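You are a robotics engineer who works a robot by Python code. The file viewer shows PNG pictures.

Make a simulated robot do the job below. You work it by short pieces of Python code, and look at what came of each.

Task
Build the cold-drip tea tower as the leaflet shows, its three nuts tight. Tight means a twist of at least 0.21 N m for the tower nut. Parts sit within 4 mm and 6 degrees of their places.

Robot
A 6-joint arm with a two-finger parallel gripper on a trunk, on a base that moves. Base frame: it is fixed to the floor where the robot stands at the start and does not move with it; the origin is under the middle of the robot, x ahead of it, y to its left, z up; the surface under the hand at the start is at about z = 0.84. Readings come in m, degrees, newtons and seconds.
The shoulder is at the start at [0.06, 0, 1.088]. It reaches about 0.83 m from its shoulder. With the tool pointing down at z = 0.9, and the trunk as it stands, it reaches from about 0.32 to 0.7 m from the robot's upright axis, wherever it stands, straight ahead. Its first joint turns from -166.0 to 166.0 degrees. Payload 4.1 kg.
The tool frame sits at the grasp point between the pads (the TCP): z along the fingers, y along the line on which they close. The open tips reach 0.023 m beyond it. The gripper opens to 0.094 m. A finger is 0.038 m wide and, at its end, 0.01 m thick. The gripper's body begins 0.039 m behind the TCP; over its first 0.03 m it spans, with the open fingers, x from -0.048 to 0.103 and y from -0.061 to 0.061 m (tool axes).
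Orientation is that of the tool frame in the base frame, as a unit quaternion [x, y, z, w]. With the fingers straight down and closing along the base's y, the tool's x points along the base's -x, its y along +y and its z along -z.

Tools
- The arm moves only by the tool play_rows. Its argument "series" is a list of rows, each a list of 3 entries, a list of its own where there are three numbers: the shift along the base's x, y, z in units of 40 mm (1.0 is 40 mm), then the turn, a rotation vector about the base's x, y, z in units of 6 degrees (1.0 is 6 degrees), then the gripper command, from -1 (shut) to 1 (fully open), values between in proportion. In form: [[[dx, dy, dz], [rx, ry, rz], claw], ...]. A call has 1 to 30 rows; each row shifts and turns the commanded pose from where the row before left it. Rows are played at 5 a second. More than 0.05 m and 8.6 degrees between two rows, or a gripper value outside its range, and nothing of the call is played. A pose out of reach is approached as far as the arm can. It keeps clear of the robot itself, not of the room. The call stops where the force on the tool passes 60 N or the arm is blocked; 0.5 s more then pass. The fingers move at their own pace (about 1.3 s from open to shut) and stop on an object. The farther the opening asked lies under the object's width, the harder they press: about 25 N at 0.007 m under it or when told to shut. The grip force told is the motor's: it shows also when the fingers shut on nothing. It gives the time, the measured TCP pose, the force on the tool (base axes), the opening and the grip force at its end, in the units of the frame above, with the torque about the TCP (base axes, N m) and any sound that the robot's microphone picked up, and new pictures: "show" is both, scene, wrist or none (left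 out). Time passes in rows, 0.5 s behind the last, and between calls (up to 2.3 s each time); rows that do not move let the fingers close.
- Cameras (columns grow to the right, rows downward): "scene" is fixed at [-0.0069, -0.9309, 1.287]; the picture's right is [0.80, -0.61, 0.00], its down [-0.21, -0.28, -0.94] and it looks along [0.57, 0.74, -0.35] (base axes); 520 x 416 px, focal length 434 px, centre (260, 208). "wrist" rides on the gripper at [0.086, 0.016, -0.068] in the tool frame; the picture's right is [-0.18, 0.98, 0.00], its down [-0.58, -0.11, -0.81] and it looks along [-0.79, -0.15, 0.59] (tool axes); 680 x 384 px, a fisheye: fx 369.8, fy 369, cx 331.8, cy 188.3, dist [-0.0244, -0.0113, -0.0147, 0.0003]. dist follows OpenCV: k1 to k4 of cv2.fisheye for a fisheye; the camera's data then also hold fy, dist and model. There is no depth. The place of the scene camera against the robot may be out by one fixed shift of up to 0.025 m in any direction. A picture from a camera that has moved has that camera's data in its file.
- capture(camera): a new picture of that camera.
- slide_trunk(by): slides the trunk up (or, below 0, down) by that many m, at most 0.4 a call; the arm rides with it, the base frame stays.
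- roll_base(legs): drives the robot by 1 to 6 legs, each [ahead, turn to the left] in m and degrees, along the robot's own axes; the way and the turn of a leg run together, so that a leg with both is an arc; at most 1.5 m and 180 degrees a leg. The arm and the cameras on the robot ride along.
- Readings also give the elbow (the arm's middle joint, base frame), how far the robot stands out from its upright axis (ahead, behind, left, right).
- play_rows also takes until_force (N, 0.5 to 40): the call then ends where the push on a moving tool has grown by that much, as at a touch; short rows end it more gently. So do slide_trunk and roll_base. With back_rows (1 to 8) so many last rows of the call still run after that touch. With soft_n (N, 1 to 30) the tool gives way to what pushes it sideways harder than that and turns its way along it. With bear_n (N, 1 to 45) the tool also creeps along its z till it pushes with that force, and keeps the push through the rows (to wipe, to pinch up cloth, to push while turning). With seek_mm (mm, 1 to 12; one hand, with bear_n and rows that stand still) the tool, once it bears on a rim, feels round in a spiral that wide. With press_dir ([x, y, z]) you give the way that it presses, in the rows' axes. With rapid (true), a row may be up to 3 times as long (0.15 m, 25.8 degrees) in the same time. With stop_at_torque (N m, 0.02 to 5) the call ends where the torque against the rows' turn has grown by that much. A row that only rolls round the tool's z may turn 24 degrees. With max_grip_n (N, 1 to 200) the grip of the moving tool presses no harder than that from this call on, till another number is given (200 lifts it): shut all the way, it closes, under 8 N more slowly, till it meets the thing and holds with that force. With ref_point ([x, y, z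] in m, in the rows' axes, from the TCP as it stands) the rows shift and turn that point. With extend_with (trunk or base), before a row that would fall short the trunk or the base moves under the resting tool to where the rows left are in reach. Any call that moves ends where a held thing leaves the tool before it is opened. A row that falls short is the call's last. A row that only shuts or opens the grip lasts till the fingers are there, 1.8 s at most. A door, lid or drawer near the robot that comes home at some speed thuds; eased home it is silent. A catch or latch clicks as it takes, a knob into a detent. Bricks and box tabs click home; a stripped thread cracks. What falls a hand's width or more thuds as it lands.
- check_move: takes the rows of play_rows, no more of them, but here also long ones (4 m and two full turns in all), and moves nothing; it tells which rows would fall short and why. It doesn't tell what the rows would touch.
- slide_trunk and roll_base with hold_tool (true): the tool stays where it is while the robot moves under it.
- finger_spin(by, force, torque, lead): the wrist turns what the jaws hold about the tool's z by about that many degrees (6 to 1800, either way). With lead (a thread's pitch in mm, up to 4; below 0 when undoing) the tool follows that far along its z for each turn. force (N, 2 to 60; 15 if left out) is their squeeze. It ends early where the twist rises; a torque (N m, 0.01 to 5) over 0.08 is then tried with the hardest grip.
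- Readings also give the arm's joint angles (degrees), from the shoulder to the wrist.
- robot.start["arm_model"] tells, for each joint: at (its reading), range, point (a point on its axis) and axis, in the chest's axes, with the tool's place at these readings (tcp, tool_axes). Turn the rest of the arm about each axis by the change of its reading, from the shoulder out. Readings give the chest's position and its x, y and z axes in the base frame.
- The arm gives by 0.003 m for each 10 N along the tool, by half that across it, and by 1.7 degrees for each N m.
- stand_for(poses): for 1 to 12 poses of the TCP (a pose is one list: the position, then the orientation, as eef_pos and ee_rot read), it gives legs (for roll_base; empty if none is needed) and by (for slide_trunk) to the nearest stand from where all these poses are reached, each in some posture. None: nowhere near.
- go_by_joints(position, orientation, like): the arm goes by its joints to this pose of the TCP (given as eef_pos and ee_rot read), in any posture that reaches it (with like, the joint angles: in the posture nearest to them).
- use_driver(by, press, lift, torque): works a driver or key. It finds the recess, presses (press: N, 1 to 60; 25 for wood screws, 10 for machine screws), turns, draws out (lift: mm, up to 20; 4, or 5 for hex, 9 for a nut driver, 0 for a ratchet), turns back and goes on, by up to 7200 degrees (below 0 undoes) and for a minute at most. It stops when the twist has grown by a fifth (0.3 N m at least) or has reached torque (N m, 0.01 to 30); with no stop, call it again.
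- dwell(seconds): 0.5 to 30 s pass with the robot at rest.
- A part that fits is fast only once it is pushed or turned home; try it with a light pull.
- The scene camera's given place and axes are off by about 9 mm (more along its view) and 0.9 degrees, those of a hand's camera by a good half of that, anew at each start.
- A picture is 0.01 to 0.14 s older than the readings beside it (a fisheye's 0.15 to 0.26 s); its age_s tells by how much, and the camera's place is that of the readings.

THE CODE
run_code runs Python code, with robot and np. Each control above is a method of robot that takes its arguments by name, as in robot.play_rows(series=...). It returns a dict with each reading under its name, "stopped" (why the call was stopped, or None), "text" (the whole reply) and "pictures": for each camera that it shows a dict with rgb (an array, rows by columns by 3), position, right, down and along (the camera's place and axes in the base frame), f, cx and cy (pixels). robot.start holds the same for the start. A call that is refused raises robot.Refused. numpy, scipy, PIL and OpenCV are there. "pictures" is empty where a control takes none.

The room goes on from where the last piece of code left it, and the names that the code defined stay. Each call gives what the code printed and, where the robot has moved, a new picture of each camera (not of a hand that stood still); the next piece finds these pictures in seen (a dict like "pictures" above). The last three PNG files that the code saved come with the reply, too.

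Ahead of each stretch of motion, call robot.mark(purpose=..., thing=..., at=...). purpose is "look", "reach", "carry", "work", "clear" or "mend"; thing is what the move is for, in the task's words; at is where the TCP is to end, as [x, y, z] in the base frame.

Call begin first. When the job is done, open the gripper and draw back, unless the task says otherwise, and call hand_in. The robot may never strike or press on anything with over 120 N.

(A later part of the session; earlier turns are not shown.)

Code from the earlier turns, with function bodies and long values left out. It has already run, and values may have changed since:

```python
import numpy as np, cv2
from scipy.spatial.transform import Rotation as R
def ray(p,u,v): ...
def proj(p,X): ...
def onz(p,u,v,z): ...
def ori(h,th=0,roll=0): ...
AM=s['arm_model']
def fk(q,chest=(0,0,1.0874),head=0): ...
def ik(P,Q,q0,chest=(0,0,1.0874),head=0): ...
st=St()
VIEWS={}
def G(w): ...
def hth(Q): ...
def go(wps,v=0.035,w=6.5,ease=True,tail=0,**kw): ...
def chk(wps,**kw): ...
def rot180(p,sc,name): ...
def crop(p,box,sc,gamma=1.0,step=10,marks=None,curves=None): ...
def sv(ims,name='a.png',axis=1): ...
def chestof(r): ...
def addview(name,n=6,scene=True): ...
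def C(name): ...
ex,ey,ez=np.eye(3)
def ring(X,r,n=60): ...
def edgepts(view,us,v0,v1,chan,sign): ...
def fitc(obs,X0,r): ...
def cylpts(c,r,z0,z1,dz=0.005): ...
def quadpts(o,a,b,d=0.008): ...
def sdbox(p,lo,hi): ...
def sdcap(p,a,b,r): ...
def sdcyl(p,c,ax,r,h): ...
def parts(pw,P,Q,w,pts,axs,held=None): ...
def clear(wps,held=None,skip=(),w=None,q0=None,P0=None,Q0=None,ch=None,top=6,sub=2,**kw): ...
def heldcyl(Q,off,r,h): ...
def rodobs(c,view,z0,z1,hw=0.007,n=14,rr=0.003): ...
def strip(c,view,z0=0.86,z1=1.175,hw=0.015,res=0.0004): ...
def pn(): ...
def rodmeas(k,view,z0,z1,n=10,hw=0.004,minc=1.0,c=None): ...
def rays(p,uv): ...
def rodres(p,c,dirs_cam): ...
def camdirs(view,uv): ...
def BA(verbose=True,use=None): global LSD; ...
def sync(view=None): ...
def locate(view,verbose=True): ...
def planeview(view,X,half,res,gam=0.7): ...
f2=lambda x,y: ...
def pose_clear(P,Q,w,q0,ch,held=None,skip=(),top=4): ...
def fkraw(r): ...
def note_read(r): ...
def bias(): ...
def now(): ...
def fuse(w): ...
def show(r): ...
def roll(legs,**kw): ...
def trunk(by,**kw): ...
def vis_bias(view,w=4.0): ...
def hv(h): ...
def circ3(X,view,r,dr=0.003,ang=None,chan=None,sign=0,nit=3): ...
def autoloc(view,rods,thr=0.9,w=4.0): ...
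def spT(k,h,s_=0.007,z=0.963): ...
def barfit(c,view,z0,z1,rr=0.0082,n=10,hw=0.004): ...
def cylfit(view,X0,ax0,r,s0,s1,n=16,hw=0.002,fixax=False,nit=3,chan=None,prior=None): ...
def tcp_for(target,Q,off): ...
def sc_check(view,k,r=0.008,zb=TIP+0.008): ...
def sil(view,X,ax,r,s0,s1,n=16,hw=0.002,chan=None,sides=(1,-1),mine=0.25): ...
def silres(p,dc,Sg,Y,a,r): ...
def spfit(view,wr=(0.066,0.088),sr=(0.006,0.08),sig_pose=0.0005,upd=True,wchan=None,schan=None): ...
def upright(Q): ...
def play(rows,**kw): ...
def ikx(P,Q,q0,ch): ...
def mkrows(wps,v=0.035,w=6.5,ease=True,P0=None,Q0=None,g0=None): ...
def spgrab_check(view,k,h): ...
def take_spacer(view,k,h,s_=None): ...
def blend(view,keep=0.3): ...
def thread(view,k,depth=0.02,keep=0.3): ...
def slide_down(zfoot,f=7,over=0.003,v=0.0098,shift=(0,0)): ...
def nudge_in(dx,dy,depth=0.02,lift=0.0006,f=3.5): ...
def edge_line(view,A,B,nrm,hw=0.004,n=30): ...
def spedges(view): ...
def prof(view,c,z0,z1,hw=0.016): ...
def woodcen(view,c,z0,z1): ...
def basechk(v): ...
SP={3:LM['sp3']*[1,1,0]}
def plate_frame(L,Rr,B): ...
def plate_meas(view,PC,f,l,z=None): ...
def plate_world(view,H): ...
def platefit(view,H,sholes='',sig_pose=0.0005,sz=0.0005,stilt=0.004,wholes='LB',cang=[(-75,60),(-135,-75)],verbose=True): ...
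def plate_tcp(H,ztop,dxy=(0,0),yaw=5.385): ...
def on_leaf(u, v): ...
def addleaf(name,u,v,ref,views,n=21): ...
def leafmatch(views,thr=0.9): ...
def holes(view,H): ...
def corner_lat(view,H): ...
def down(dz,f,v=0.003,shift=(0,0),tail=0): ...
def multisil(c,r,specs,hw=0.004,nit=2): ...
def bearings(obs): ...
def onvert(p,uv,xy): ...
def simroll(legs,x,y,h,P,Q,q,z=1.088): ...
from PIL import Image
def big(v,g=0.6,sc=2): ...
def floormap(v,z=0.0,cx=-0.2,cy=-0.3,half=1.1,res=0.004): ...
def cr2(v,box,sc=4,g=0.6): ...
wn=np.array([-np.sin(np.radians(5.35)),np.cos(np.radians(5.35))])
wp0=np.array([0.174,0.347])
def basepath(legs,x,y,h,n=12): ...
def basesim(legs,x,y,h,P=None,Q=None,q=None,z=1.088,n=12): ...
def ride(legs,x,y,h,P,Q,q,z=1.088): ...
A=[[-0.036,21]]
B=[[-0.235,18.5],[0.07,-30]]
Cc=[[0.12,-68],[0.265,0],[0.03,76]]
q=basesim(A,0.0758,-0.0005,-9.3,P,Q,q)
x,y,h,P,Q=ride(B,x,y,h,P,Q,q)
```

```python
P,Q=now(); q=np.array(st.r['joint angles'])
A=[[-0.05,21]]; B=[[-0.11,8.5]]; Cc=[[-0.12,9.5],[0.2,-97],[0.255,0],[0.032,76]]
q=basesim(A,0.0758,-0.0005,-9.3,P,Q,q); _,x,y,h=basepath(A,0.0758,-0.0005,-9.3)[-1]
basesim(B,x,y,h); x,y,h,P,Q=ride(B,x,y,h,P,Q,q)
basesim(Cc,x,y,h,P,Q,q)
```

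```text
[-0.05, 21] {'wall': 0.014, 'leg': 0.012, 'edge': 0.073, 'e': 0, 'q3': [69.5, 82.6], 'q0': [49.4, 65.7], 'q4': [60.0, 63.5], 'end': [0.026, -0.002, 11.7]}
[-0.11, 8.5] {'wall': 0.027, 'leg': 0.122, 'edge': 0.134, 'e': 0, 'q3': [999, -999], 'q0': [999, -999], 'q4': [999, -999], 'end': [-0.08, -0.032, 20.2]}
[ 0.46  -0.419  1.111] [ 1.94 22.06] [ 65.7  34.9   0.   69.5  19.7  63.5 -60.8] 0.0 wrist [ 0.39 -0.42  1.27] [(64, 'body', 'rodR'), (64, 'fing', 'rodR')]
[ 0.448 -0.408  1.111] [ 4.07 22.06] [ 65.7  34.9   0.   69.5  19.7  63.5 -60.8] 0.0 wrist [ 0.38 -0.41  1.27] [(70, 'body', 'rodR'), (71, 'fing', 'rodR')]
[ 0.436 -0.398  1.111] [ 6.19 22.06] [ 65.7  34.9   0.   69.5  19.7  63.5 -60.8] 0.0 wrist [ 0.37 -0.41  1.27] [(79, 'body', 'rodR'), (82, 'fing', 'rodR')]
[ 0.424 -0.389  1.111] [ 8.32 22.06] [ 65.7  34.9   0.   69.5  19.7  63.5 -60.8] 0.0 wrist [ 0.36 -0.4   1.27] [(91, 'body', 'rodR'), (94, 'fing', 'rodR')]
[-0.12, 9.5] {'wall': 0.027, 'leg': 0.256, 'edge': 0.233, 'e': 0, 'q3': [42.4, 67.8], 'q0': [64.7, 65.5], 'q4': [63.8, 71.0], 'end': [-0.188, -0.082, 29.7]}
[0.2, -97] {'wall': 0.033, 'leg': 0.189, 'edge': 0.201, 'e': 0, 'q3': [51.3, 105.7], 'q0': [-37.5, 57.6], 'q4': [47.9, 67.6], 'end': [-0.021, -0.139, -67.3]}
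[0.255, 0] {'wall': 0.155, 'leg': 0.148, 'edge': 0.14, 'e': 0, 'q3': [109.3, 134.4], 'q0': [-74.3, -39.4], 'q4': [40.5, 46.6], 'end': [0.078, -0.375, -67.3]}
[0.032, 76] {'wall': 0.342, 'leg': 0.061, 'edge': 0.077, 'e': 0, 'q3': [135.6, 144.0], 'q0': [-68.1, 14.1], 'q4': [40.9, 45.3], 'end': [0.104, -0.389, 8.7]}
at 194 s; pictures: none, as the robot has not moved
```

```python
robot.mark(purpose='mend',thing='robot base, too near the wall to turn toward the strainer',at=[0.424,-0.389,1.111])
r=roll(A,hold_tool=True)
if not r['stopped']:
    c,h=chestof(r); P,Q=now(); basesim(B,c[0],c[1],h); ride(B,c[0],c[1],h,P,Q,np.array(r['joint angles']))
    r=roll(B)
```

```text
t 197.6 stop None P [0.4727, -0.4264, 1.1098] err mm [ 1.6  3.  -0.8] hth [ 0.25 22.04  0.07] F [-0.3, 0.2, -0.4] M [0.0, -0.01, 0.0] w 0.0405 gf 0.0 q [65.7, 35.0, 0.0, 69.6, 20.0, 63.7, -61.1] chest [0.0267, -0.0014, 1.0867]
   > stops so far: 1
[0.0257, -0.0018, 12.1] [0.38, 0.255, 0.27, 0.558] (array([ 0.0267, -0.0014,  1.0867]), np.float64(12.040333746121341))
[-0.11, 8.5] {'wall': 0.026, 'leg': 0.122, 'edge': 0.133, 'e': 0, 'q3': [999, -999], 'q0': [999, -999], 'q4': [999, -999], 'end': [-0.079, -0.032, 20.54]}
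[ 0.462 -0.416  1.109] [ 2.45 22.04] [ 65.8  34.9   0.   69.7  19.9  63.6 -61.1] 0.0 wrist [ 0.4  -0.42  1.27] [(61, 'body', 'rodR'), (61, 'fing', 'rodR')]
[ 0.45  -0.405  1.109] [ 4.58 22.04] [ 65.8  34.9   0.   69.7  19.9  63.6 -61.1] 0.0 wrist [ 0.38 -0.41  1.27] [(67, 'body', 'rodR'), (69, 'fing', 'rodR')]
[ 0.438 -0.396  1.109] [ 6.7  22.04] [ 65.8  34.9   0.   69.7  19.9  63.6 -61.1] 0.0 wrist [ 0.37 -0.4   1.27] [(77, 'body', 'rodR'), (80, 'fing', 'rodR')]
[ 0.426 -0.386  1.109] [ 8.83 22.04] [ 65.8  34.9   0.   69.7  19.9  63.6 -61.1] 0.0 wrist [ 0.36 -0.4   1.27] [(89, 'body', 'rodR'), (92, 'fing', 'rodR')]
t 199.2 stop None P [0.4252, -0.387, 1.1096] err mm [-47.9  39.2   0.4] hth [ 8.57 22.09  0.2 ] F [0.5, 0.4, 0.3] M [0.01, 0.0, 0.0] w 0.0405 gf 0.1 q [65.7, 35.0, 0.0, 69.5, 20.0, 63.7, -61.0] chest [-0.079, -0.0322, 1.0876]
   > stops so far: 1
[-0.0799, -0.0313, 20.3] [0.38, 0.257, 0.27, 0.558] (array([-0.079 , -0.0322,  1.0876]), np.float64(20.359554266194287))
at 199 s; pictures: scene, wrist
```

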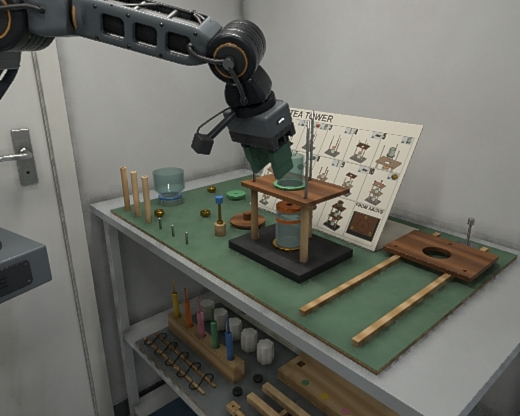

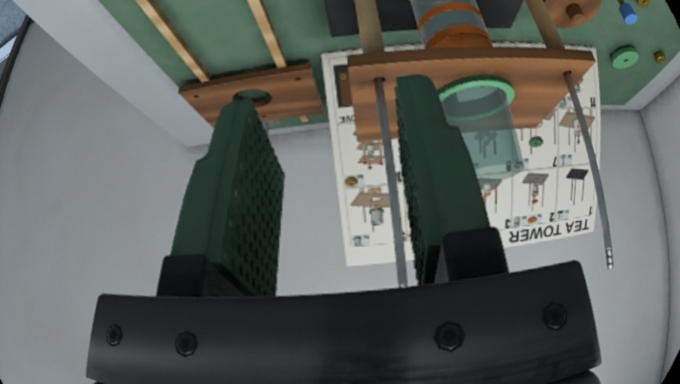

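```python
P,Q=now(); q=np.array(st.r['joint angles']); c,h=chestof(st.r)
A=[[-0.11,9],[0.2,-96]]; B=[[0.262,0]]; Cc=[[0.035,75]]
q=basesim(A,c[0],c[1],h,P,Q,q); _,x,y,h=basepath(A,c[0],c[1],h)[-1]
basesim(B,x,y,h); x,y,h,P,Q=ride(B,x,y,h,P,Q,q)
q=basesim(Cc,x,y,h,P,Q,q); _,x,y,h=basepath(Cc,x,y,h)[-1]
chB=(np.array([x,y,1.088]),h)
for th in (35,40,45,50):
    pose_clear([0.913,-0.489,0.94],ori(-5,th),0.03,q,chB)
pose_clear([0.685,0.11,0.886],ori(40,25),0.078,q,chB,skip=('glid',))
for k in (1,2,3): pose_clear([SP[k][0],SP[k][1],0.97],ori(60,0),0.04,q,chB,skip=('sp%d'%k,)); pose_clear([SP[k][0],SP[k][1],1.02],ori(60,0),0.04,q,chB,skip=('sp%d'%k,))
pose_clear([0.753,-0.494,0.8775],ori(95.3,0),0.056,q,chB,skip=('plate2',))
```

```text
[-0.11, 9] {'wall': 0.027, 'leg': 0.255, 'edge': 0.232, 'e': 0, 'q3': [45.8, 68.1], 'q0': [65.0, 65.6], 'q4': [63.9, 69.9], 'end': [-0.179, -0.078, 29.36]}
[0.2, -96] {'wall': 0.03, 'leg': 0.179, 'edge': 0.19, 'e': 0, 'q3': [53.8, 107.1], 'q0': [-35.7, 58.1], 'q4': [48.0, 66.9], 'end': [-0.01, -0.135, -66.64]}
[0.262, 0] {'wall': 0.15, 'leg': 0.144, 'edge': 0.123, 'e': 0, 'q3': [999, -999], 'q0': [999, -999], 'q4': [999, -999], 'end': [0.093, -0.376, -66.64]}
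[ 0.451 -0.447  1.11 ] [ 8.6 22.1] [-35.7   9.2   0.  107.1  19.   48.  -50.3] 0.0 wrist [ 0.39 -0.46  1.27] [(89, 'fing', 'rodR'), (90, 'body', 'rodR')]
[ 0.477 -0.507  1.11 ] [ 8.6 22.1] [-35.7   9.2   0.  107.1  19.   48.  -50.3] 0.0 wrist [ 0.41 -0.52  1.27] [(125, 'body', 'rodR'), (125, 'fing', 'rodR')]
[ 0.503 -0.568  1.11 ] [ 8.6 22.1] [-35.7   9.2   0.  107.1  19.   48.  -50.3] 0.0 wrist [ 0.44 -0.58  1.27] [(174, 'body', 'rodR'), (178, 'fing', 'rodR')]
[ 0.529 -0.628  1.11 ] [ 8.6 22.1] [-35.7   9.2   0.  107.1  19.   48.  -50.3] 0.0 wrist [ 0.46 -0.64  1.27] [(232, 'body', 'rodR'), (235, 'fing', 'shelf1')]
[0.035, 75] {'wall': 0.346, 'leg': 0.05, 'edge': 0.06, 'e': 0, 'q3': [108.4, 113.2], 'q0': [-28.9, 50.5], 'q4': [47.9, 50.7], 'end': [0.122, -0.392, 8.36]}
[ 0.913 -0.489  0.94 ] [-5. 35.] [17.1 70.9  0.  37.3  3.6 36.9 -6. ] 0.0 wrist [ 0.81 -0.48  1.09] [(52, 'fing', 'plate2'), (52, 'wrist', 'leaflet'), (53, 'cam', 'leaflet'), (58, 'cam', 'plate2')]
[ 0.913 -0.489  0.94 ] [-5. 40.] [17.2 67.3  0.  45.9  5.5 27.  -7.8] 0.0 wrist [ 0.8  -0.48  1.08] [(46, 'cam', 'plate2'), (51, 'wrist', 'leaflet'), (53, 'fing', 'plate2'), (54, 'cam', 'leaflet')]
[ 0.913 -0.489  0.94 ] [-5. 45.] [ 17.3  65.1   0.   52.1   8.9  18.1 -11.3] 0.0 wrist [ 0.79 -0.48  1.06] [(33, 'cam', 'plate2'), (47, 'brk', 'plate2'), (49, 'wrist', 'leaflet'), (55, 'cam', 'leaflet')]
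[ 0.913 -0.489  0.94 ] [-5. 50.] [ 17.3  63.6   0.   57.   18.    9.9 -20.3] 0.0 wrist [ 0.78 -0.48  1.05] [(21, 'cam', 'plate2'), (36, 'brk', 'plate2'), (45, 'wrist', 'leaflet'), (56, 'cam', 'leaflet')]
[0.685 0.11  0.886] [40. 25.] [-36.5  71.8   0.   42.3  -3.2  41.    6.8] 0.0 wrist [0.63 0.06 1.05] [(19, 'fing', 'leaflet'), (25, 'rail', 'leaflet'), (26, 'fing', 'nut2'), (35, 'body', 'leaflet')]
[0.385 0.206 0.97 ] [60.  0.] [-62.6  60.8   0.   45.8  -0.   73.4  10.9] 0.0 wrist [0.38 0.21 1.15] [(22, 'fing', 'sp2'), (35, 'body', 'sp2'), (38, 'fing', 'bowl'), (40, 'rail', 'sp2')]
[0.385 0.206 1.02 ] [60.  0.] [-62.6  58.6   0.   41.4  -0.   80.   10.9] 0.0 wrist [0.38 0.21 1.2 ] [(31, 'fing', 'sp2'), (61, 'fing', 'bowl'), (81, 'fing', 'sp3'), (84, 'body', 'sp2')]
[0.39  0.147 0.97 ] [60.  0.] [-60.1  47.5   0.   70.3  -0.   62.2   8.5] 0.0 wrist [0.39 0.15 1.15] [(21, 'fing', 'sp1'), (22, 'fing', 'sp3'), (34, 'body', 'sp1'), (35, 'body', 'sp3')]
[0.39  0.147 1.02 ] [60.  0.] [-60.1  44.    0.   67.6  -0.   68.4   8.5] 0.0 wrist [0.39 0.15 1.2 ] [(30, 'fing', 'sp1'), (31, 'fing', 'sp3'), (62, 'fing', 'bowl'), (84, 'body', 'sp1')]
[0.396 0.088 0.97 ] [60.  0.] [-57.1  38.    0.   87.2  -0.   54.8   5.5] 0.0 wrist [0.4  0.09 1.15] [(21, 'fing', 'sp2'), (34, 'body', 'sp2'), (39, 'rail', 'sp2'), (64, 'body', 'sp1')]
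[0.396 0.088 1.02 ] [60.  0.] [-57.1  33.9   0.   84.8  -0.   61.3   5.5] 0.0 wrist [0.4  0.09 1.2 ] [(30, 'fing', 'sp2'), (80, 'fing', 'sp1'), (84, 'body', 'sp2'), (86, 'rail', 'sp2')]
[ 0.753 -0.494  0.878] [95.3  0. ] [  19.4   58.9    0.    66.2   -0.    54.9 -106.3] 0.0 wrist [ 0.75 -0.49  1.05] [(58, 'body', 'leaflet'), (72, 'fore', 'rodR'), (74, 'flange', 'leaflet'), (75, 'wrist', 'leaflet')]
at 199 s; pictures: none, as the robot has not moved
```

```python
robot.mark(purpose='reach',thing='strainer',at=[0.905,-0.489,0.935])
r=roll(A,hold_tool=True)
if not r['stopped']:
    c,h=chestof(r); B=[[float((c[1]+0.374)/np.sin(np.radians(-h))),0]]; print(B); r=roll(B)
if not r['stopped']:
    c,h=chestof(r); Cc=[[float(np.clip((0.122-c[0])/0.81,0,0.06)),float(8-h)]]; print(Cc); r=roll(Cc,hold_tool=True)
print(r['text'])
addview('v42'); rot180(C('v42'),2,'a.png')
```

```text
t 215.6 stop None P [0.431, -0.3753, 1.1095] err mm [ 5.8 11.9 -0. ] hth [ 9.97 22.11  0.16] F [-0.4, -0.4, -0.2] M [-0.01, 0.01, 0.0] w 0.0405 gf 0.1 q [-35.9, 9.2, 0.0, 107.0, 18.9, 48.0, -50.3] chest [-0.0116, -0.132, 1.0874]
   > stops so far: 1
   > cut short: leg 2
[-0.014, -0.1334, -65.3] [0.453, 0.263, 0.334, 0.268] (array([-0.0116, -0.132 ,  1.0874]), np.float64(-65.4185363714367))
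[[0.26611808602892256, 0]]
t 217.5 stop None P [0.5413, -0.618, 1.1098] err mm [ 110.5 -243.2    0.2] hth [ 9.85 22.12  0.18] F [-0.4, 0.5, -0.3] M [-0.02, 0.01, 0.0] w 0.0405 gf 0.0 q [-35.8, 9.2, 0.0, 107.0, 19.0, 48.1, -50.4] chest [0.0994, -0.3763, 1.0873]
   > stops so far: 1
[0.1018, -0.3728, -65.5] [0.453, 0.263, 0.334, 0.268] (array([ 0.0994, -0.3763,  1.0873]), np.float64(-65.48776486517923))
[[0.027901234567901226, 73.48776486517923]]
t 221.4 stop stopped in leg 1: the robot was blocked (the scanner: something stands in the base's way); the commanded pose is now the measured one P [0.5421, -0.6191, 1.1096] err mm [ 1.  -0.8 -0.1] hth [ 9.85 22.23  0.17] F [0.3, -0.4, 0.5] M [0.01, 0.0, -0.01] w 0.0405 gf 0.1 q [-27.8, 8.1, 0.0, 108.4, 19.6, 47.9, -51.5] chest [0.101, -0.3786, 1.0872]
   > stops so far: 2
   > stopped in leg 1: the robot was blocked (the scanner: something stands in the base's way); the commanded pose is now the measured one
[0.095, -0.3809, -58.2] [0.484, 0.258, 0.283, 0.268] (array([ 0.101 , -0.3786,  1.0872]), np.float64(-58.20293766043395))
t: 221.4
eef_pos: [0.5421, -0.6191, 1.1096]
ee_rot: [-0.084, 0.978, 0.018, 0.192]
ft_force: [0.3, -0.4, 0.5]
moment: [0.01, 0.0, -0.01]
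gripper_width: 0.0405
grip_force: 0.1
joint angles: [-27.8, 8.1, 0.0, 108.4, 19.6, 47.9, -51.5]
elbow: [0.201, -0.4719, 1.391]
trunk travel left (down, up): [-0.518, 0.072]
robot x, y, heading: [0.095, -0.3809, -58.2]
stands out: [0.484, 0.258, 0.283, 0.268]
chest position: [0.101, -0.3786, 1.0872]
chest axes: [[0.5269, -0.8499, 0.0], [0.8499, 0.5269, -0.0001], [0.0001, 0.0001, 1.0]]
stops so far: 2
stopped in leg 1: the robot was blocked (the scanner: something stands in the base's way); the commanded pose is now the measured one
at 221 s; pictures: scene, wrist, a.png
```

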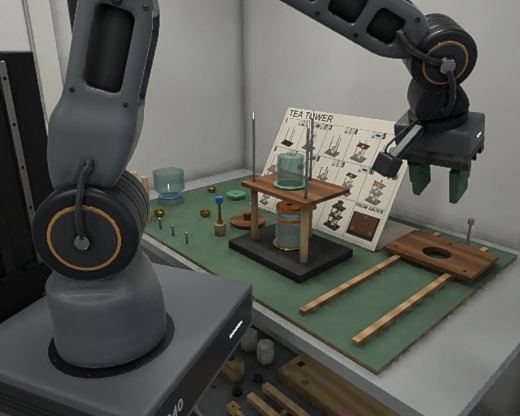

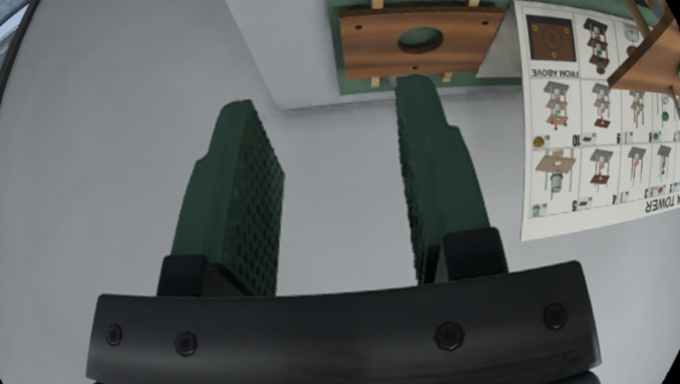

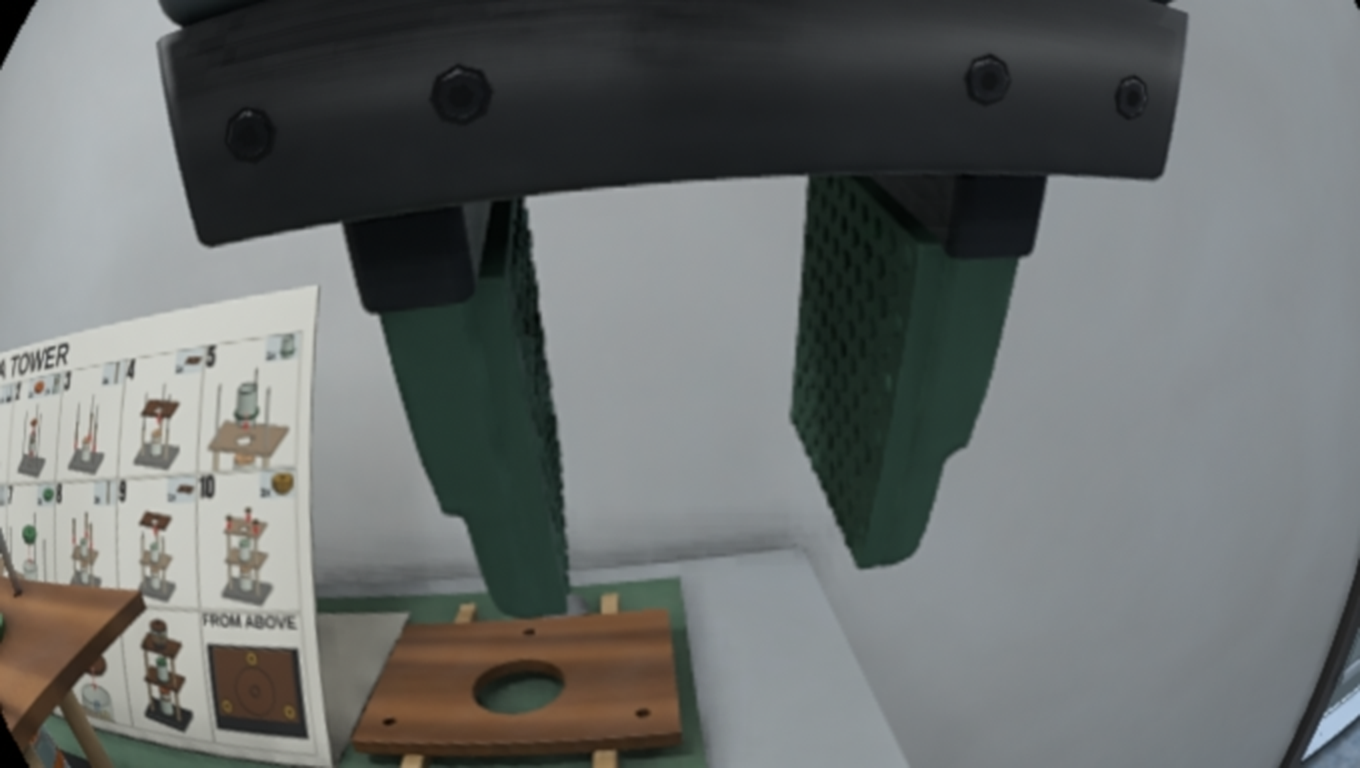

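```python
tn=np.array([np.cos(np.radians(5.35)),np.sin(np.radians(5.35))])
def depth(x,y,h,cx=0.25,cy=0.225,rr=0.0):
    Rm=R.from_euler('z',h,degrees=True).as_matrix()[:2,:2]; cs=np.array([[1,1],[1,-1],[-1,1],[-1,-1]])*[cx-rr,cy-rr]@Rm.T+[x,y]; return (cs@tn).max()+rr
for nm,p in [('stop1',(0.0758,-0.0005,-9.34)),('stop2',(0.101,-0.3786,-58.2)),('free',(0.0994,-0.3763,-65.5)),('free0',(0.0697,0.0004,0))]:
    print(nm,[round(depth(*p,*a),3) for a in [(0.25,0.225,0),(0.25,0.225,0.06),(0.255,0.27,0),(0.255,0.24,0.03)]])
S=C('S')
for uv in [(124,332),(160,371),(195,408),(139,408)]:
    o,d=ray(S,*uv); print(uv,[np.round(o+d*(n_-o[:2]@tn)/(d[:2]@tn),3) for n_ in (0.37,0.39)])
for v in ('v22','v28','v29'):
    print(v,[np.round(proj(C(v),[-0.007,-0.93,z])) for z in (1.287,1.0,0.6,0.0)])
sv([big('v29'),big('v28')],'a.png',0)
S2=VIEWS['v42']['S']; sv([crop(seen['scene'],(100,260,420,416),4,0.5,20)],'b.png')
```

```text
stop1 [np.float64(0.374), np.float64(0.361), np.float64(0.391), np.float64(0.376)]
stop2 [np.float64(0.378), np.float64(0.358), np.float64(0.421), np.float64(0.383)]
free [np.float64(0.358), np.float64(0.342), np.float64(0.403), np.float64(0.366)]
free0 [np.float64(0.339), np.float64(0.334), np.float64(0.348), np.float64(0.343)]
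(124, 332) [array([0.346, 0.27 , 0.42 ]), array([0.361, 0.323, 0.382])]
(160, 371) [array([0.367, 0.045, 0.41 ]), array([0.383, 0.088, 0.372])]
(195, 408) [array([ 0.384, -0.131,  0.405]), array([ 0.401, -0.095,  0.367])]
(139, 408) [array([0.35 , 0.231, 0.134]), array([0.365, 0.282, 0.084])]
v22 [array([ 61., 154.]), array([44., 47.]), array([ 52., -73.]), array([ 100., -156.])]
v28 [array([ 70., 189.]), array([47., 80.]), array([ 49., -51.]), array([  94., -151.])]
v29 [array([ 93., 255.]), array([ 60., 153.]), array([42.,  6.]), array([  76., -130.])]
at 221 s; pictures: a.png, b.png
```

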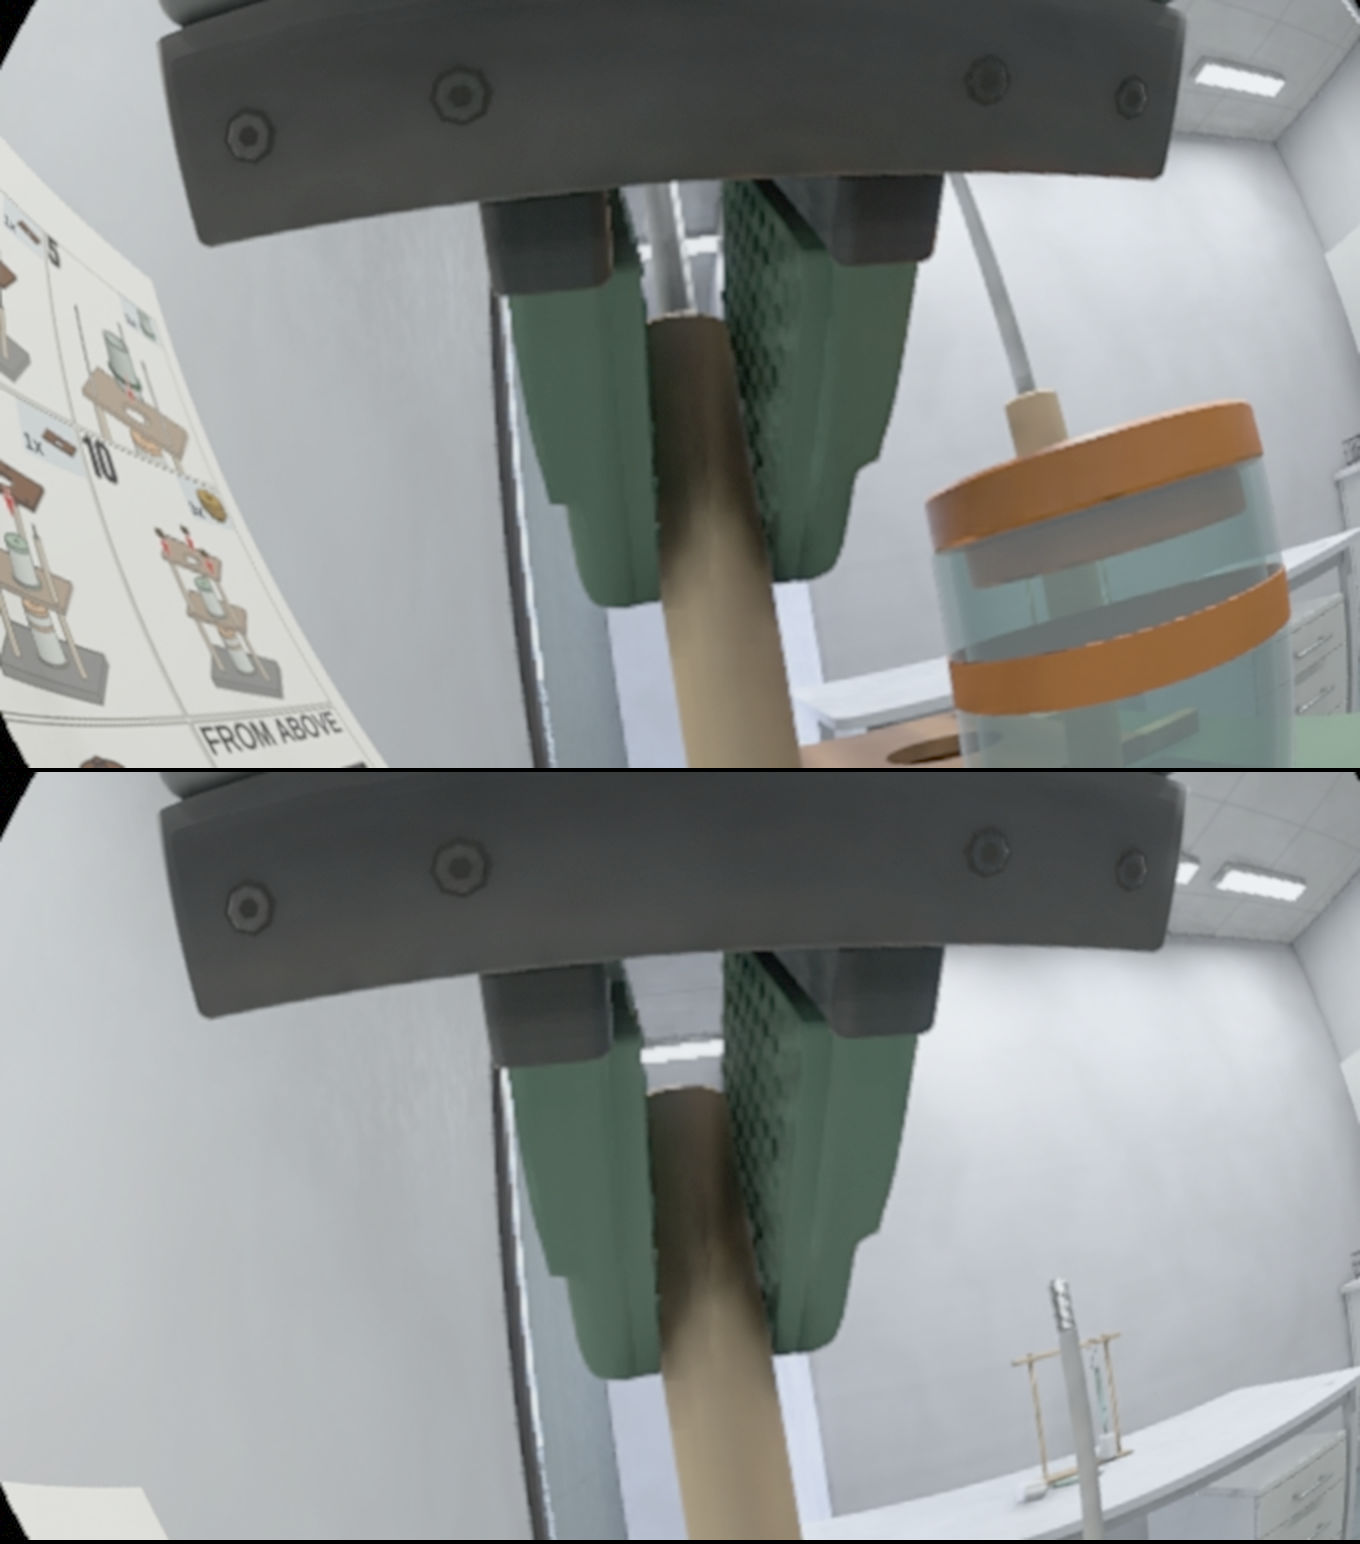

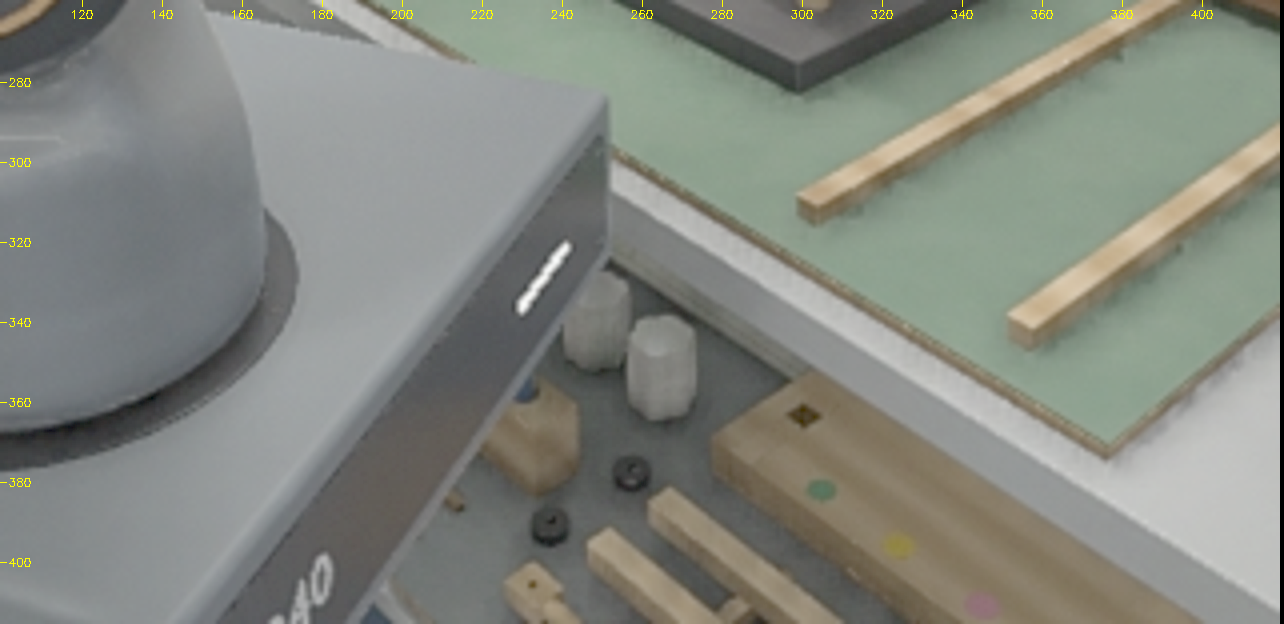

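```python
c,h=chestof(st.r); P,Q=now(); q=np.array(st.r['joint angles'])
for legs in ([[-0.045,4],[-0.032,16],[0,20],[0.082,23.5]],[[-0.07,13],[-0.008,27],[0.082,23.5]],[[-0.075,13],[0,27],[0.082,23.5]]):
    bp=basepath(legs,c[0],c[1],h,6); print(legs,np.round(bp[-1][1:],3)); print('  ',np.round([depth(*b[1:]) for b in bp],3))
q=basesim(legs,c[0],c[1],h,P,Q,q); _,x,y,hh=bp[-1]
_parts=parts
def parts(pw,P,Q,w,pts,axs,held=None):
    d=_parts(pw,P,Q,w,pts,axs,held)
    if pts is not None:
        d['upper']=sdcap(pw,pts[1],pts[3],0.055); d['elbow']=sdcyl(pw,pts[3],axs[3]/np.linalg.norm(axs[3]),0.06,0.065); d['fore2']=sdcap(pw,pts[3],pts[4],0.045)
    return d
print(fk(st.r['joint angles'],*chestof(st.r))[2])
for z in (1.088,1.15):
    chB=(np.array([x,y,z]),hh)
    for hd,th in ((-10,35),(-10,45),(0,35),(0,45),(5,45)):
        pose_clear([0.913,-0.489,0.935],ori(hd,th),0.03,q,chB,top=5)
    pose_clear([0.753,-0.494,0.8775],ori(95.3,0),0.056,q,chB,skip=('plate2',))
    pose_clear([0.655,0.204,0.875],ori(50,22),0.056,q,chB,skip=('nut2',))
```

```text
[[-0.045, 4], [-0.032, 16], [0, 20], [0.082, 23.5]] [ 0.135 -0.327  5.297]
   [0.376 0.374 0.372 0.369 0.367 0.364 0.366 0.367 0.366 0.365 0.363 0.36  0.36  0.359 0.357 0.353 0.349 0.343 0.348 0.351 0.354 0.355 0.355 0.354]
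[[-0.07, 13], [-0.008, 27], [0.082, 23.5]] [ 0.132 -0.329  5.297]
   [0.377 0.375 0.373 0.369 0.365 0.36  0.362 0.362 0.359 0.355 0.349 0.34  0.345 0.348 0.351 0.352 0.352 0.351]
[[-0.075, 13], [0, 27], [0.082, 23.5]] [ 0.136 -0.329  5.297]
   [0.377 0.375 0.371 0.368 0.363 0.357 0.36  0.361 0.36  0.356 0.351 0.344 0.348 0.352 0.354 0.356 0.356 0.354]
[-0.075, 13] {'wall': 0.278, 'leg': 0.171, 'edge': 0.099, 'e': 0, 'q3': [93.0, 107.4], 'q0': [-26.2, -9.9], 'q4': [48.2, 53.0], 'end': [0.055, -0.32, -45.203]}
[0, 27] {'wall': 0.276, 'leg': 0.212, 'edge': 0.107, 'e': 0, 'q3': [92.3, 93.2], 'q0': [-7.4, 20.5], 'q4': [53.1, 54.3], 'end': [0.055, -0.32, -18.203]}
[0.082, 23.5] {'wall': 0.308, 'leg': 0.088, 'edge': 0.055, 'e': 0, 'q3': [93.7, 104.4], 'q0': [23.0, 52.9], 'q4': [53.6, 54.3], 'end': [0.136, -0.329, 5.297]}
[[ 0.1326 -0.4296  0.9264]
 [ 0.1326 -0.4296  1.0873]
 [ 0.144  -0.4363  1.18  ]
 [ 0.2015 -0.4701  1.3913]
 [ 0.2987 -0.527   1.3755]
 [ 0.4754 -0.6308  1.2733]
 [ 0.5016 -0.626   1.2086]]
[ 0.913 -0.489  0.935] [-10.  35.] [18.8 70.2  0.  39.6  3.4 35.3 -5.6] 0.0 wrist [ 0.81 -0.47  1.08] [(-11, 'elbow', 'rodR'), (9, 'fore2', 'rodR'), (10, 'upper', 'rodR'), (43, 'cam', 'leaflet'), (43, 'wrist', 'leaflet')]
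[ 0.913 -0.489  0.935] [-10.  45.] [ 18.9  64.8   0.   53.5   8.8  16.9 -10.9] 0.0 wrist [ 0.79 -0.47  1.06] [(-7, 'elbow', 'rodR'), (14, 'fore2', 'rodR'), (22, 'upper', 'rodR'), (29, 'cam', 'plate2'), (37, 'wrist', 'leaflet')]
[ 0.913 -0.489  0.935] [ 0. 35.] [ 20.3  71.3   0.   37.3  14.   38.1 -23.5] 0.0 wrist [ 0.81 -0.49  1.08] [(-2, 'elbow', 'rodR'), (16, 'upper', 'rodR'), (18, 'fore2', 'rodR'), (50, 'fing', 'plate2'), (53, 'cam', 'plate2')]
[ 0.913 -0.489  0.935] [ 0. 45.] [ 20.9  65.8   0.   51.6  31.2  21.6 -40.5] 0.0 wrist [ 0.79 -0.49  1.06] [(1, 'elbow', 'rodR'), (24, 'fore2', 'rodR'), (27, 'upper', 'rodR'), (29, 'cam', 'plate2'), (43, 'brk', 'plate2')]
[ 0.913 -0.489  0.935] [ 5. 45.] [ 21.9  66.7   0.   49.7  37.4  25.3 -50.3] 0.0 wrist [ 0.79 -0.5   1.06] [(7, 'elbow', 'rodR'), (29, 'cam', 'plate2'), (29, 'fore2', 'rodR'), (30, 'upper', 'rodR'), (42, 'brk', 'plate2')]
[ 0.753 -0.494  0.878] [95.3  0. ] [  22.3   59.     0.    65.9   -0.    55.1 -112.3] 0.0 wrist [ 0.75 -0.49  1.05] [(23, 'elbow', 'rodR'), (42, 'fore2', 'rodR'), (55, 'fore', 'rodR'), (55, 'upper', 'rodR')]
[0.655 0.204 0.875] [50. 22.] [-43.5  73.9   0.   39.6   0.6  44.6  -1.5] 0.0 wrist [0.61 0.15 1.04] [(24, 'cam', 'bowl'), (26, 'fing', 'glid'), (31, 'body', 'bowl'), (35, 'brk', 'bowl')]
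[ 0.913 -0.489  0.935] [-10.  35.] [18.8 77.3  0.  36.5  3.8 31.2 -6.1] 0.0 wrist [ 0.81 -0.47  1.08] [(-11, 'elbow', 'rodR'), (13, 'upper', 'rodR'), (14, 'fore2', 'rodR'), (43, 'cam', 'leaflet'), (43, 'wrist', 'leaflet')]
[ 0.913 -0.489  0.935] [-10.  45.] [ 18.9  72.2   0.   50.4  11.6  12.7 -13.9] 0.0 wrist [ 0.79 -0.47  1.06] [(3, 'elbow', 'rodR'), (25, 'fore2', 'rodR'), (29, 'cam', 'plate2'), (29, 'upper', 'rodR'), (36, 'wrist', 'leaflet')]
[ 0.913 -0.489  0.935] [ 0. 35.] [ 20.3  78.6   0.   34.   15.3  34.3 -25.2] 0.0 wrist [ 0.81 -0.49  1.08] [(-2, 'elbow', 'rodR'), (17, 'upper', 'rodR'), (20, 'fore2', 'rodR'), (50, 'fing', 'plate2'), (53, 'cam', 'plate2')]
[ 0.913 -0.489  0.935] [ 0. 45.] [ 20.9  73.2   0.   48.4  37.7  18.1 -47.5] 0.0 wrist [ 0.79 -0.49  1.06] [(1, 'elbow', 'rodR'), (29, 'cam', 'plate2'), (33, 'fore2', 'rodR'), (33, 'upper', 'rodR'), (43, 'brk', 'plate2')]
[ 0.913 -0.489  0.935] [ 5. 45.] [ 21.9  74.2   0.   46.3  43.4  22.2 -56.8] 0.0 wrist [ 0.79 -0.5   1.06] [(7, 'elbow', 'rodR'), (29, 'cam', 'plate2'), (35, 'upper', 'rodR'), (36, 'fore2', 'rodR'), (42, 'brk', 'plate2')]
[ 0.753 -0.494  0.878] [95.3  0. ] [  22.3   66.5    0.    63.2   -0.    50.4 -112.3] 0.0 wrist [ 0.75 -0.49  1.05] [(34, 'elbow', 'rodR'), (54, 'fore2', 'rodR'), (58, 'body', 'leaflet'), (64, 'upper', 'rodR')]
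[0.655 0.204 0.875] [50. 22.] [-43.5  82.9   0.   32.8   0.7  42.3  -1.6] 0.0 wrist [0.61 0.15 1.04] [(24, 'cam', 'bowl'), (26, 'fing', 'glid'), (31, 'body', 'bowl'), (35, 'brk', 'bowl')]
at 221 s; pictures: none, as the robot has not moved
```

```python
q=np.array(st.r['joint angles']); ch=chestof(st.r)
for z in (1.087,1.06):
    for hd,th in ((-4,42),(-4,45),(-4,48),(-4,51)):
        pose_clear([0.912,-0.489,0.932],ori(hd,th),0.03,q,(np.r_[ch[0][:2],z],ch[1]),top=4)
print('later stand')
for y in (-0.33,-0.30,-0.27,-0.24):
  for z in (1.088,1.15):
    chB=(np.array([0.136+0.093*(-0.329-y),y,z]),5.3)
    pose_clear([0.753,-0.494,0.8775],ori(95.3,0),0.056,[20,60,0,60,0,55,-110],chB,skip=('plate2',),top=3)
  chB[0][2]=1.088
  pose_clear([0.655,0.204,0.877],ori(45,0),0.045,[-45,70,0,40,0,60,0],chB,skip=('nut2',),top=3)
try:
    print(robot.stand_for(poses=[[0.912,-0.489,0.932,*ori(-4,46).as_quat()]])['text'])
except Exception as e: print(e)
chk([((0.80,-0.50,1.02),ori(-4,46)),((0.912,-0.489,0.932),ori(-4,46))])
```

```text
[ 0.912 -0.489  0.932] [-4. 42.] [-53.8  85.5   0.   12.8   0.4  39.   -0.7] 9.76 wrist [ 0.78 -0.48  1.06] [(33, 'cam', 'plate2'), (46, 'brk', 'plate2'), (47, 'elbow', 'shelf1'), (48, 'fing', 'plate2')]
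[ 0.912 -0.489  0.932] [-4. 45.] [-53.8  86.    0.   12.8   0.5  35.9  -0.7] 3.84 wrist [ 0.78 -0.48  1.06] [(26, 'cam', 'plate2'), (40, 'brk', 'plate2'), (45, 'elbow', 'shelf1'), (49, 'fing', 'plate2')]
[ 0.912 -0.489  0.932] [-4. 48.] [-53.8  82.1   0.   21.5   0.7  28.4  -0.9] 0.0 wrist [ 0.78 -0.48  1.05] [(18, 'cam', 'plate2'), (33, 'brk', 'plate2'), (50, 'fing', 'plate2'), (52, 'elbow', 'rodR')]
[ 0.912 -0.489  0.932] [-4. 51.] [-53.8  78.2   0.   30.1   1.   20.6  -1.2] 0.0 wrist [ 0.77 -0.48  1.04] [(11, 'cam', 'plate2'), (26, 'brk', 'plate2'), (51, 'fing', 'plate2'), (52, 'wrist', 'leaflet')]
[ 0.912 -0.489  0.932] [-4. 42.] [-53.8  83.2   0.   12.8   0.4  41.3  -0.6] 9.33 wrist [ 0.78 -0.48  1.06] [(33, 'cam', 'plate2'), (39, 'elbow', 'shelf1'), (46, 'brk', 'plate2'), (48, 'fing', 'plate2')]
[ 0.912 -0.489  0.932] [-4. 45.] [-53.8  83.7   0.   12.8   0.5  38.3  -0.7] 3.2 wrist [ 0.78 -0.48  1.06] [(26, 'cam', 'plate2'), (38, 'elbow', 'shelf1'), (40, 'brk', 'plate2'), (49, 'fing', 'plate2')]
[ 0.912 -0.489  0.932] [-4. 48.] [-53.8  78.7   0.   23.5   0.6  29.9  -0.8] 0.0 wrist [ 0.78 -0.48  1.05] [(18, 'cam', 'plate2'), (33, 'brk', 'plate2'), (50, 'fing', 'plate2'), (53, 'elbow', 'rodR')]
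[ 0.912 -0.489  0.932] [-4. 51.] [-53.8  75.1   0.   31.5   0.9  22.4  -1.1] 0.0 wrist [ 0.77 -0.48  1.04] [(11, 'cam', 'plate2'), (26, 'brk', 'plate2'), (51, 'fing', 'plate2'), (52, 'wrist', 'leaflet')]
later stand
[ 0.753 -0.494  0.878] [95.3  0. ] [  22.2   58.9    0.    66.2   -0.    54.9 -112.2] 0.0 wrist [ 0.75 -0.49  1.05] [(23, 'elbow', 'rodR'), (42, 'fore2', 'rodR'), (55, 'upper', 'rodR')]
[ 0.753 -0.494  0.878] [95.3  0. ] [  22.2   66.3    0.    63.5   -0.    50.2 -112.2] 0.0 wrist [ 0.75 -0.49  1.05] [(35, 'elbow', 'rodR'), (55, 'fore2', 'rodR'), (58, 'body', 'leaflet')]
[0.655 0.204 0.877] [45.  0.] [-43.7  86.2   0.   12.8  -0.   77.    4. ] 41.26 wrist [0.62 0.17 1.06] [(11, 'cam', 'bowl'), (27, 'brk', 'bowl'), (29, 'fing', 'glid')]
[ 0.753 -0.494  0.878] [95.3  0. ] [  24.9   61.4    0.    61.3   -0.    57.3 -114.9] 0.0 wrist [ 0.75 -0.49  1.05] [(13, 'elbow', 'rodR'), (27, 'fore2', 'rodR'), (42, 'upper', 'rodR')]
[ 0.753 -0.494  0.878] [95.3  0. ] [  24.9   68.8    0.    58.4   -0.    52.8 -114.9] 0.0 wrist [ 0.75 -0.49  1.05] [(23, 'elbow', 'rodR'), (39, 'fore2', 'rodR'), (50, 'upper', 'rodR')]
[0.655 0.204 0.877] [45.  0.] [-41.9  86.3   0.   12.8  -0.   78.7   2.2] 23.63 wrist [0.64 0.18 1.05] [(11, 'cam', 'bowl'), (27, 'brk', 'bowl'), (29, 'fing', 'glid')]
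[ 0.753 -0.494  0.878] [95.3  0. ] [  27.5   64.4    0.    55.3   -0.    60.3 -117.5] 0.0 wrist [ 0.75 -0.49  1.05] [(7, 'elbow', 'rodR'), (12, 'fore2', 'rodR'), (31, 'fore', 'rodR')]
[ 0.753 -0.494  0.878] [95.3  0. ] [  27.5   71.9    0.    52.    -0.    56.1 -117.5] 0.0 wrist [ 0.75 -0.49  1.05] [(13, 'elbow', 'rodR'), (21, 'fore2', 'rodR'), (36, 'upper', 'rodR')]
[0.655 0.204 0.877] [45.  0.] [-39.9  86.3   0.   12.8  -0.   80.3   0.2] 6.65 wrist [0.65 0.2  1.05] [(11, 'cam', 'bowl'), (27, 'brk', 'bowl'), (29, 'fing', 'glid')]
[ 0.753 -0.494  0.878] [95.3  0. ] [  29.9   68.4    0.    47.6   -0.    64.  -119.9] 0.0 wrist [ 0.75 -0.49  1.05] [(-4, 'fore2', 'rodR'), (5, 'elbow', 'rodR'), (18, 'fore', 'rodR')]
[ 0.753 -0.494  0.878] [95.3  0. ] [  29.9   76.1    0.    43.6   -0.    60.3 -119.9] 0.0 wrist [ 0.75 -0.49  1.05] [(2, 'fore2', 'rodR'), (5, 'elbow', 'rodR'), (23, 'upper', 'rodR')]
[0.655 0.204 0.877] [45.  0.] [-37.9  75.4   0.   34.   -0.   70.6  -1.8] 0.0 wrist [0.65 0.2  1.05] [(11, 'cam', 'bowl'), (27, 'brk', 'bowl'), (29, 'fing', 'glid')]
legs: [[0.075, 0.0], [0.0, 60.0]]
by: 0.0
17 rows
every row is in reach
at 221 s; pictures: scene, wrist
```

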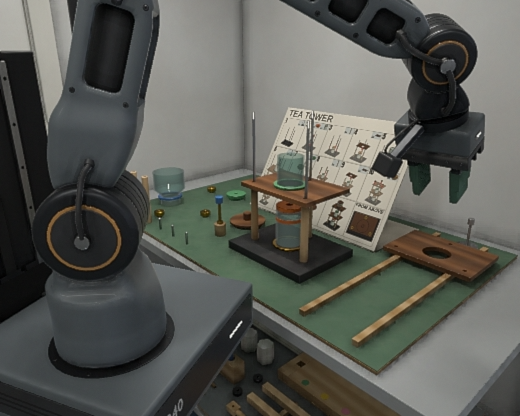

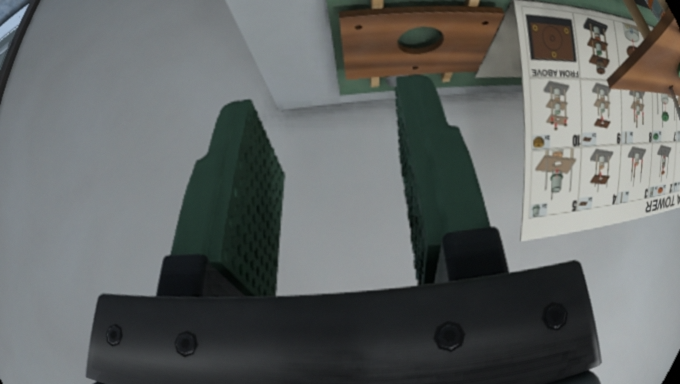

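```python
autoloc('v42',[])
KN=np.array([0.916,-0.4895,0.917])
ims=[]
for v in ('v41','v0','S:v41','S:v42'):
    p=C(v); uv=proj(p,KN-[0,0,0.03]); u,w_=np.round(uv).astype(int)
    ims.append(crop(p,(u-22,w_-32,u+22,w_+32),8,0.7,10,curves=[ring(KN,0.0065,16),ring(KN-[0,0,.013],0.0065,16),ring([KN[0],KN[1],0.851],0.022,30)]))
sv(ims,'a.png')
```

```text
v42 n 33 0 P [ 0.5411 -0.6171  1.1096] [ 9.98 22.29  0.25] e [-0.5  1.3  0.2] [0.06 0.03 0.1 ] sd [0.5 0.3 0.4] cost 6.4 vs cmd [-0.8  1.9 -0. ]
   bias [-0.4  1.  -0.2]
at 221 s; pictures: a.png
```

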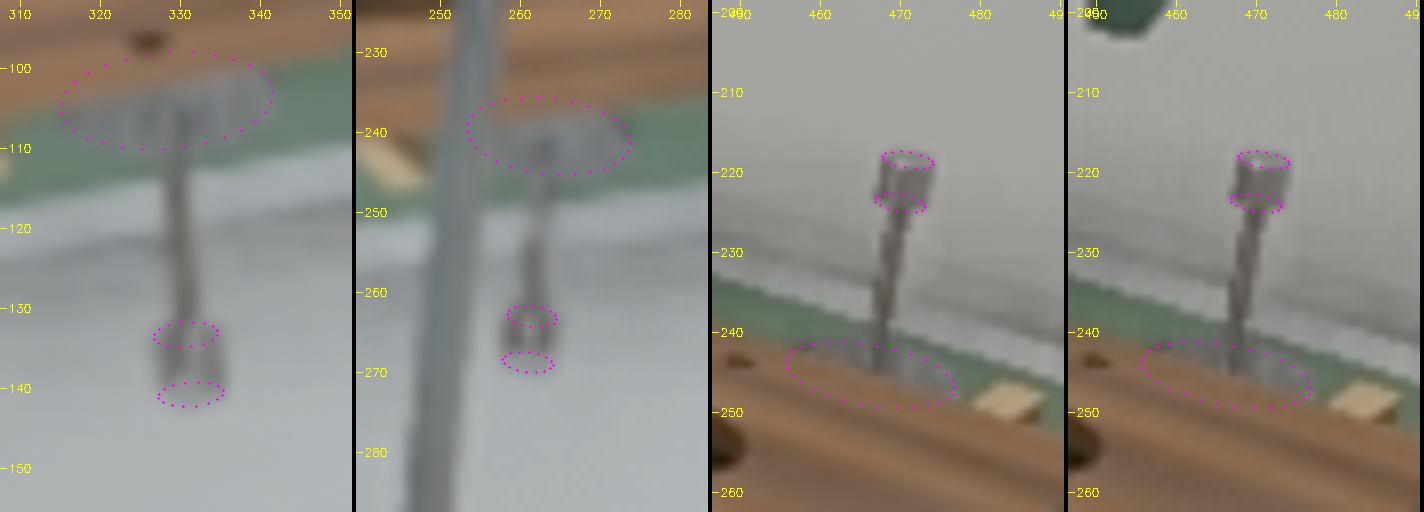

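```python
sync('v42')
st.P,st.Q=now()
TH=49.; Qs=ori(-4,TH)
def corner_off(Q): return Q.apply([0.019,0,0.023])
def str_tcp(kn,Q,dep=0.0075,fwd=0.001):
    h=hth(Q)[0]; return kn-[0,0,dep]+fwd*hv(h)-corner_off(Q)
Pg=str_tcp(KN,Qs); print(Pg)
Ppre=Pg-0.035*hv(-4)+[0,0,0.018]
wp=[((0.72,-0.53,1.04),ori(0,40),G(0.034)),(Ppre,Qs,G(0.032))]
clear(wp)
robot.mark(purpose='reach',thing='strainer',at=list(map(float,Pg)))
go(wp,v=0.04); pn()
addview('v43'); autoloc('v43',[]); rot180(C('v43'),2,'a.png')
```

```text
[ 0.9121 -0.4892  0.9389]
16 rows; ik err 0 q end [-53.7  63.8   0.   52.9   1.5  14.2  -1.7] max dq [3.3 6.2 0.  8.1 5.8 5.  7.1] min [-53.7   8.    0.   52.9   1.5  12.3 -51.3] max [-27.9  63.8   0.  108.5  26.2  47.9  -1.7]
   [('cam', 'plate2', 41, 16), ('cam', 'leaflet', 51, 16), ('body', 'leaflet', 55, 16), ('brk', 'plate2', 56, 16), ('fing', 'plate2', 57, 16), ('flange', 'leaflet', 61, 16)]
t 224.7 stop None P [0.878, -0.4881, 0.9572] err mm [ 0.8 -1.3  0.3] hth [-3.9  49.08  0.02] F [-0.7, 0.3, 0.2] M [0.03, 0.0, 0.03] w 0.032 gf 0.1 q [-53.6, 64.1, 0.0, 52.5, 2.1, 14.4, -2.5] chest [0.101, -0.3785, 1.0872]
   > joints allow a turn about the tool's z of: [170.0, -170.0]
   > stops so far: 2
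   now [ 0.8778 -0.4874  0.9566] [-3.9  49.05  0.  ] d mm [ 0.5 -0.6 -0.3]
v43 n 0 0 P [ 0.8777 -0.4874  0.9566] [-3.9  49.05  0.  ] e [0. 0. 0.] [0. 0. 0.] sd [0.6 0.6 0.6] cost 0.0 vs cmd [ 0.5 -0.6 -0.4]
   bias [-0.3  0.7 -0. ]
at 225 s; pictures: scene, wrist, a.png
```

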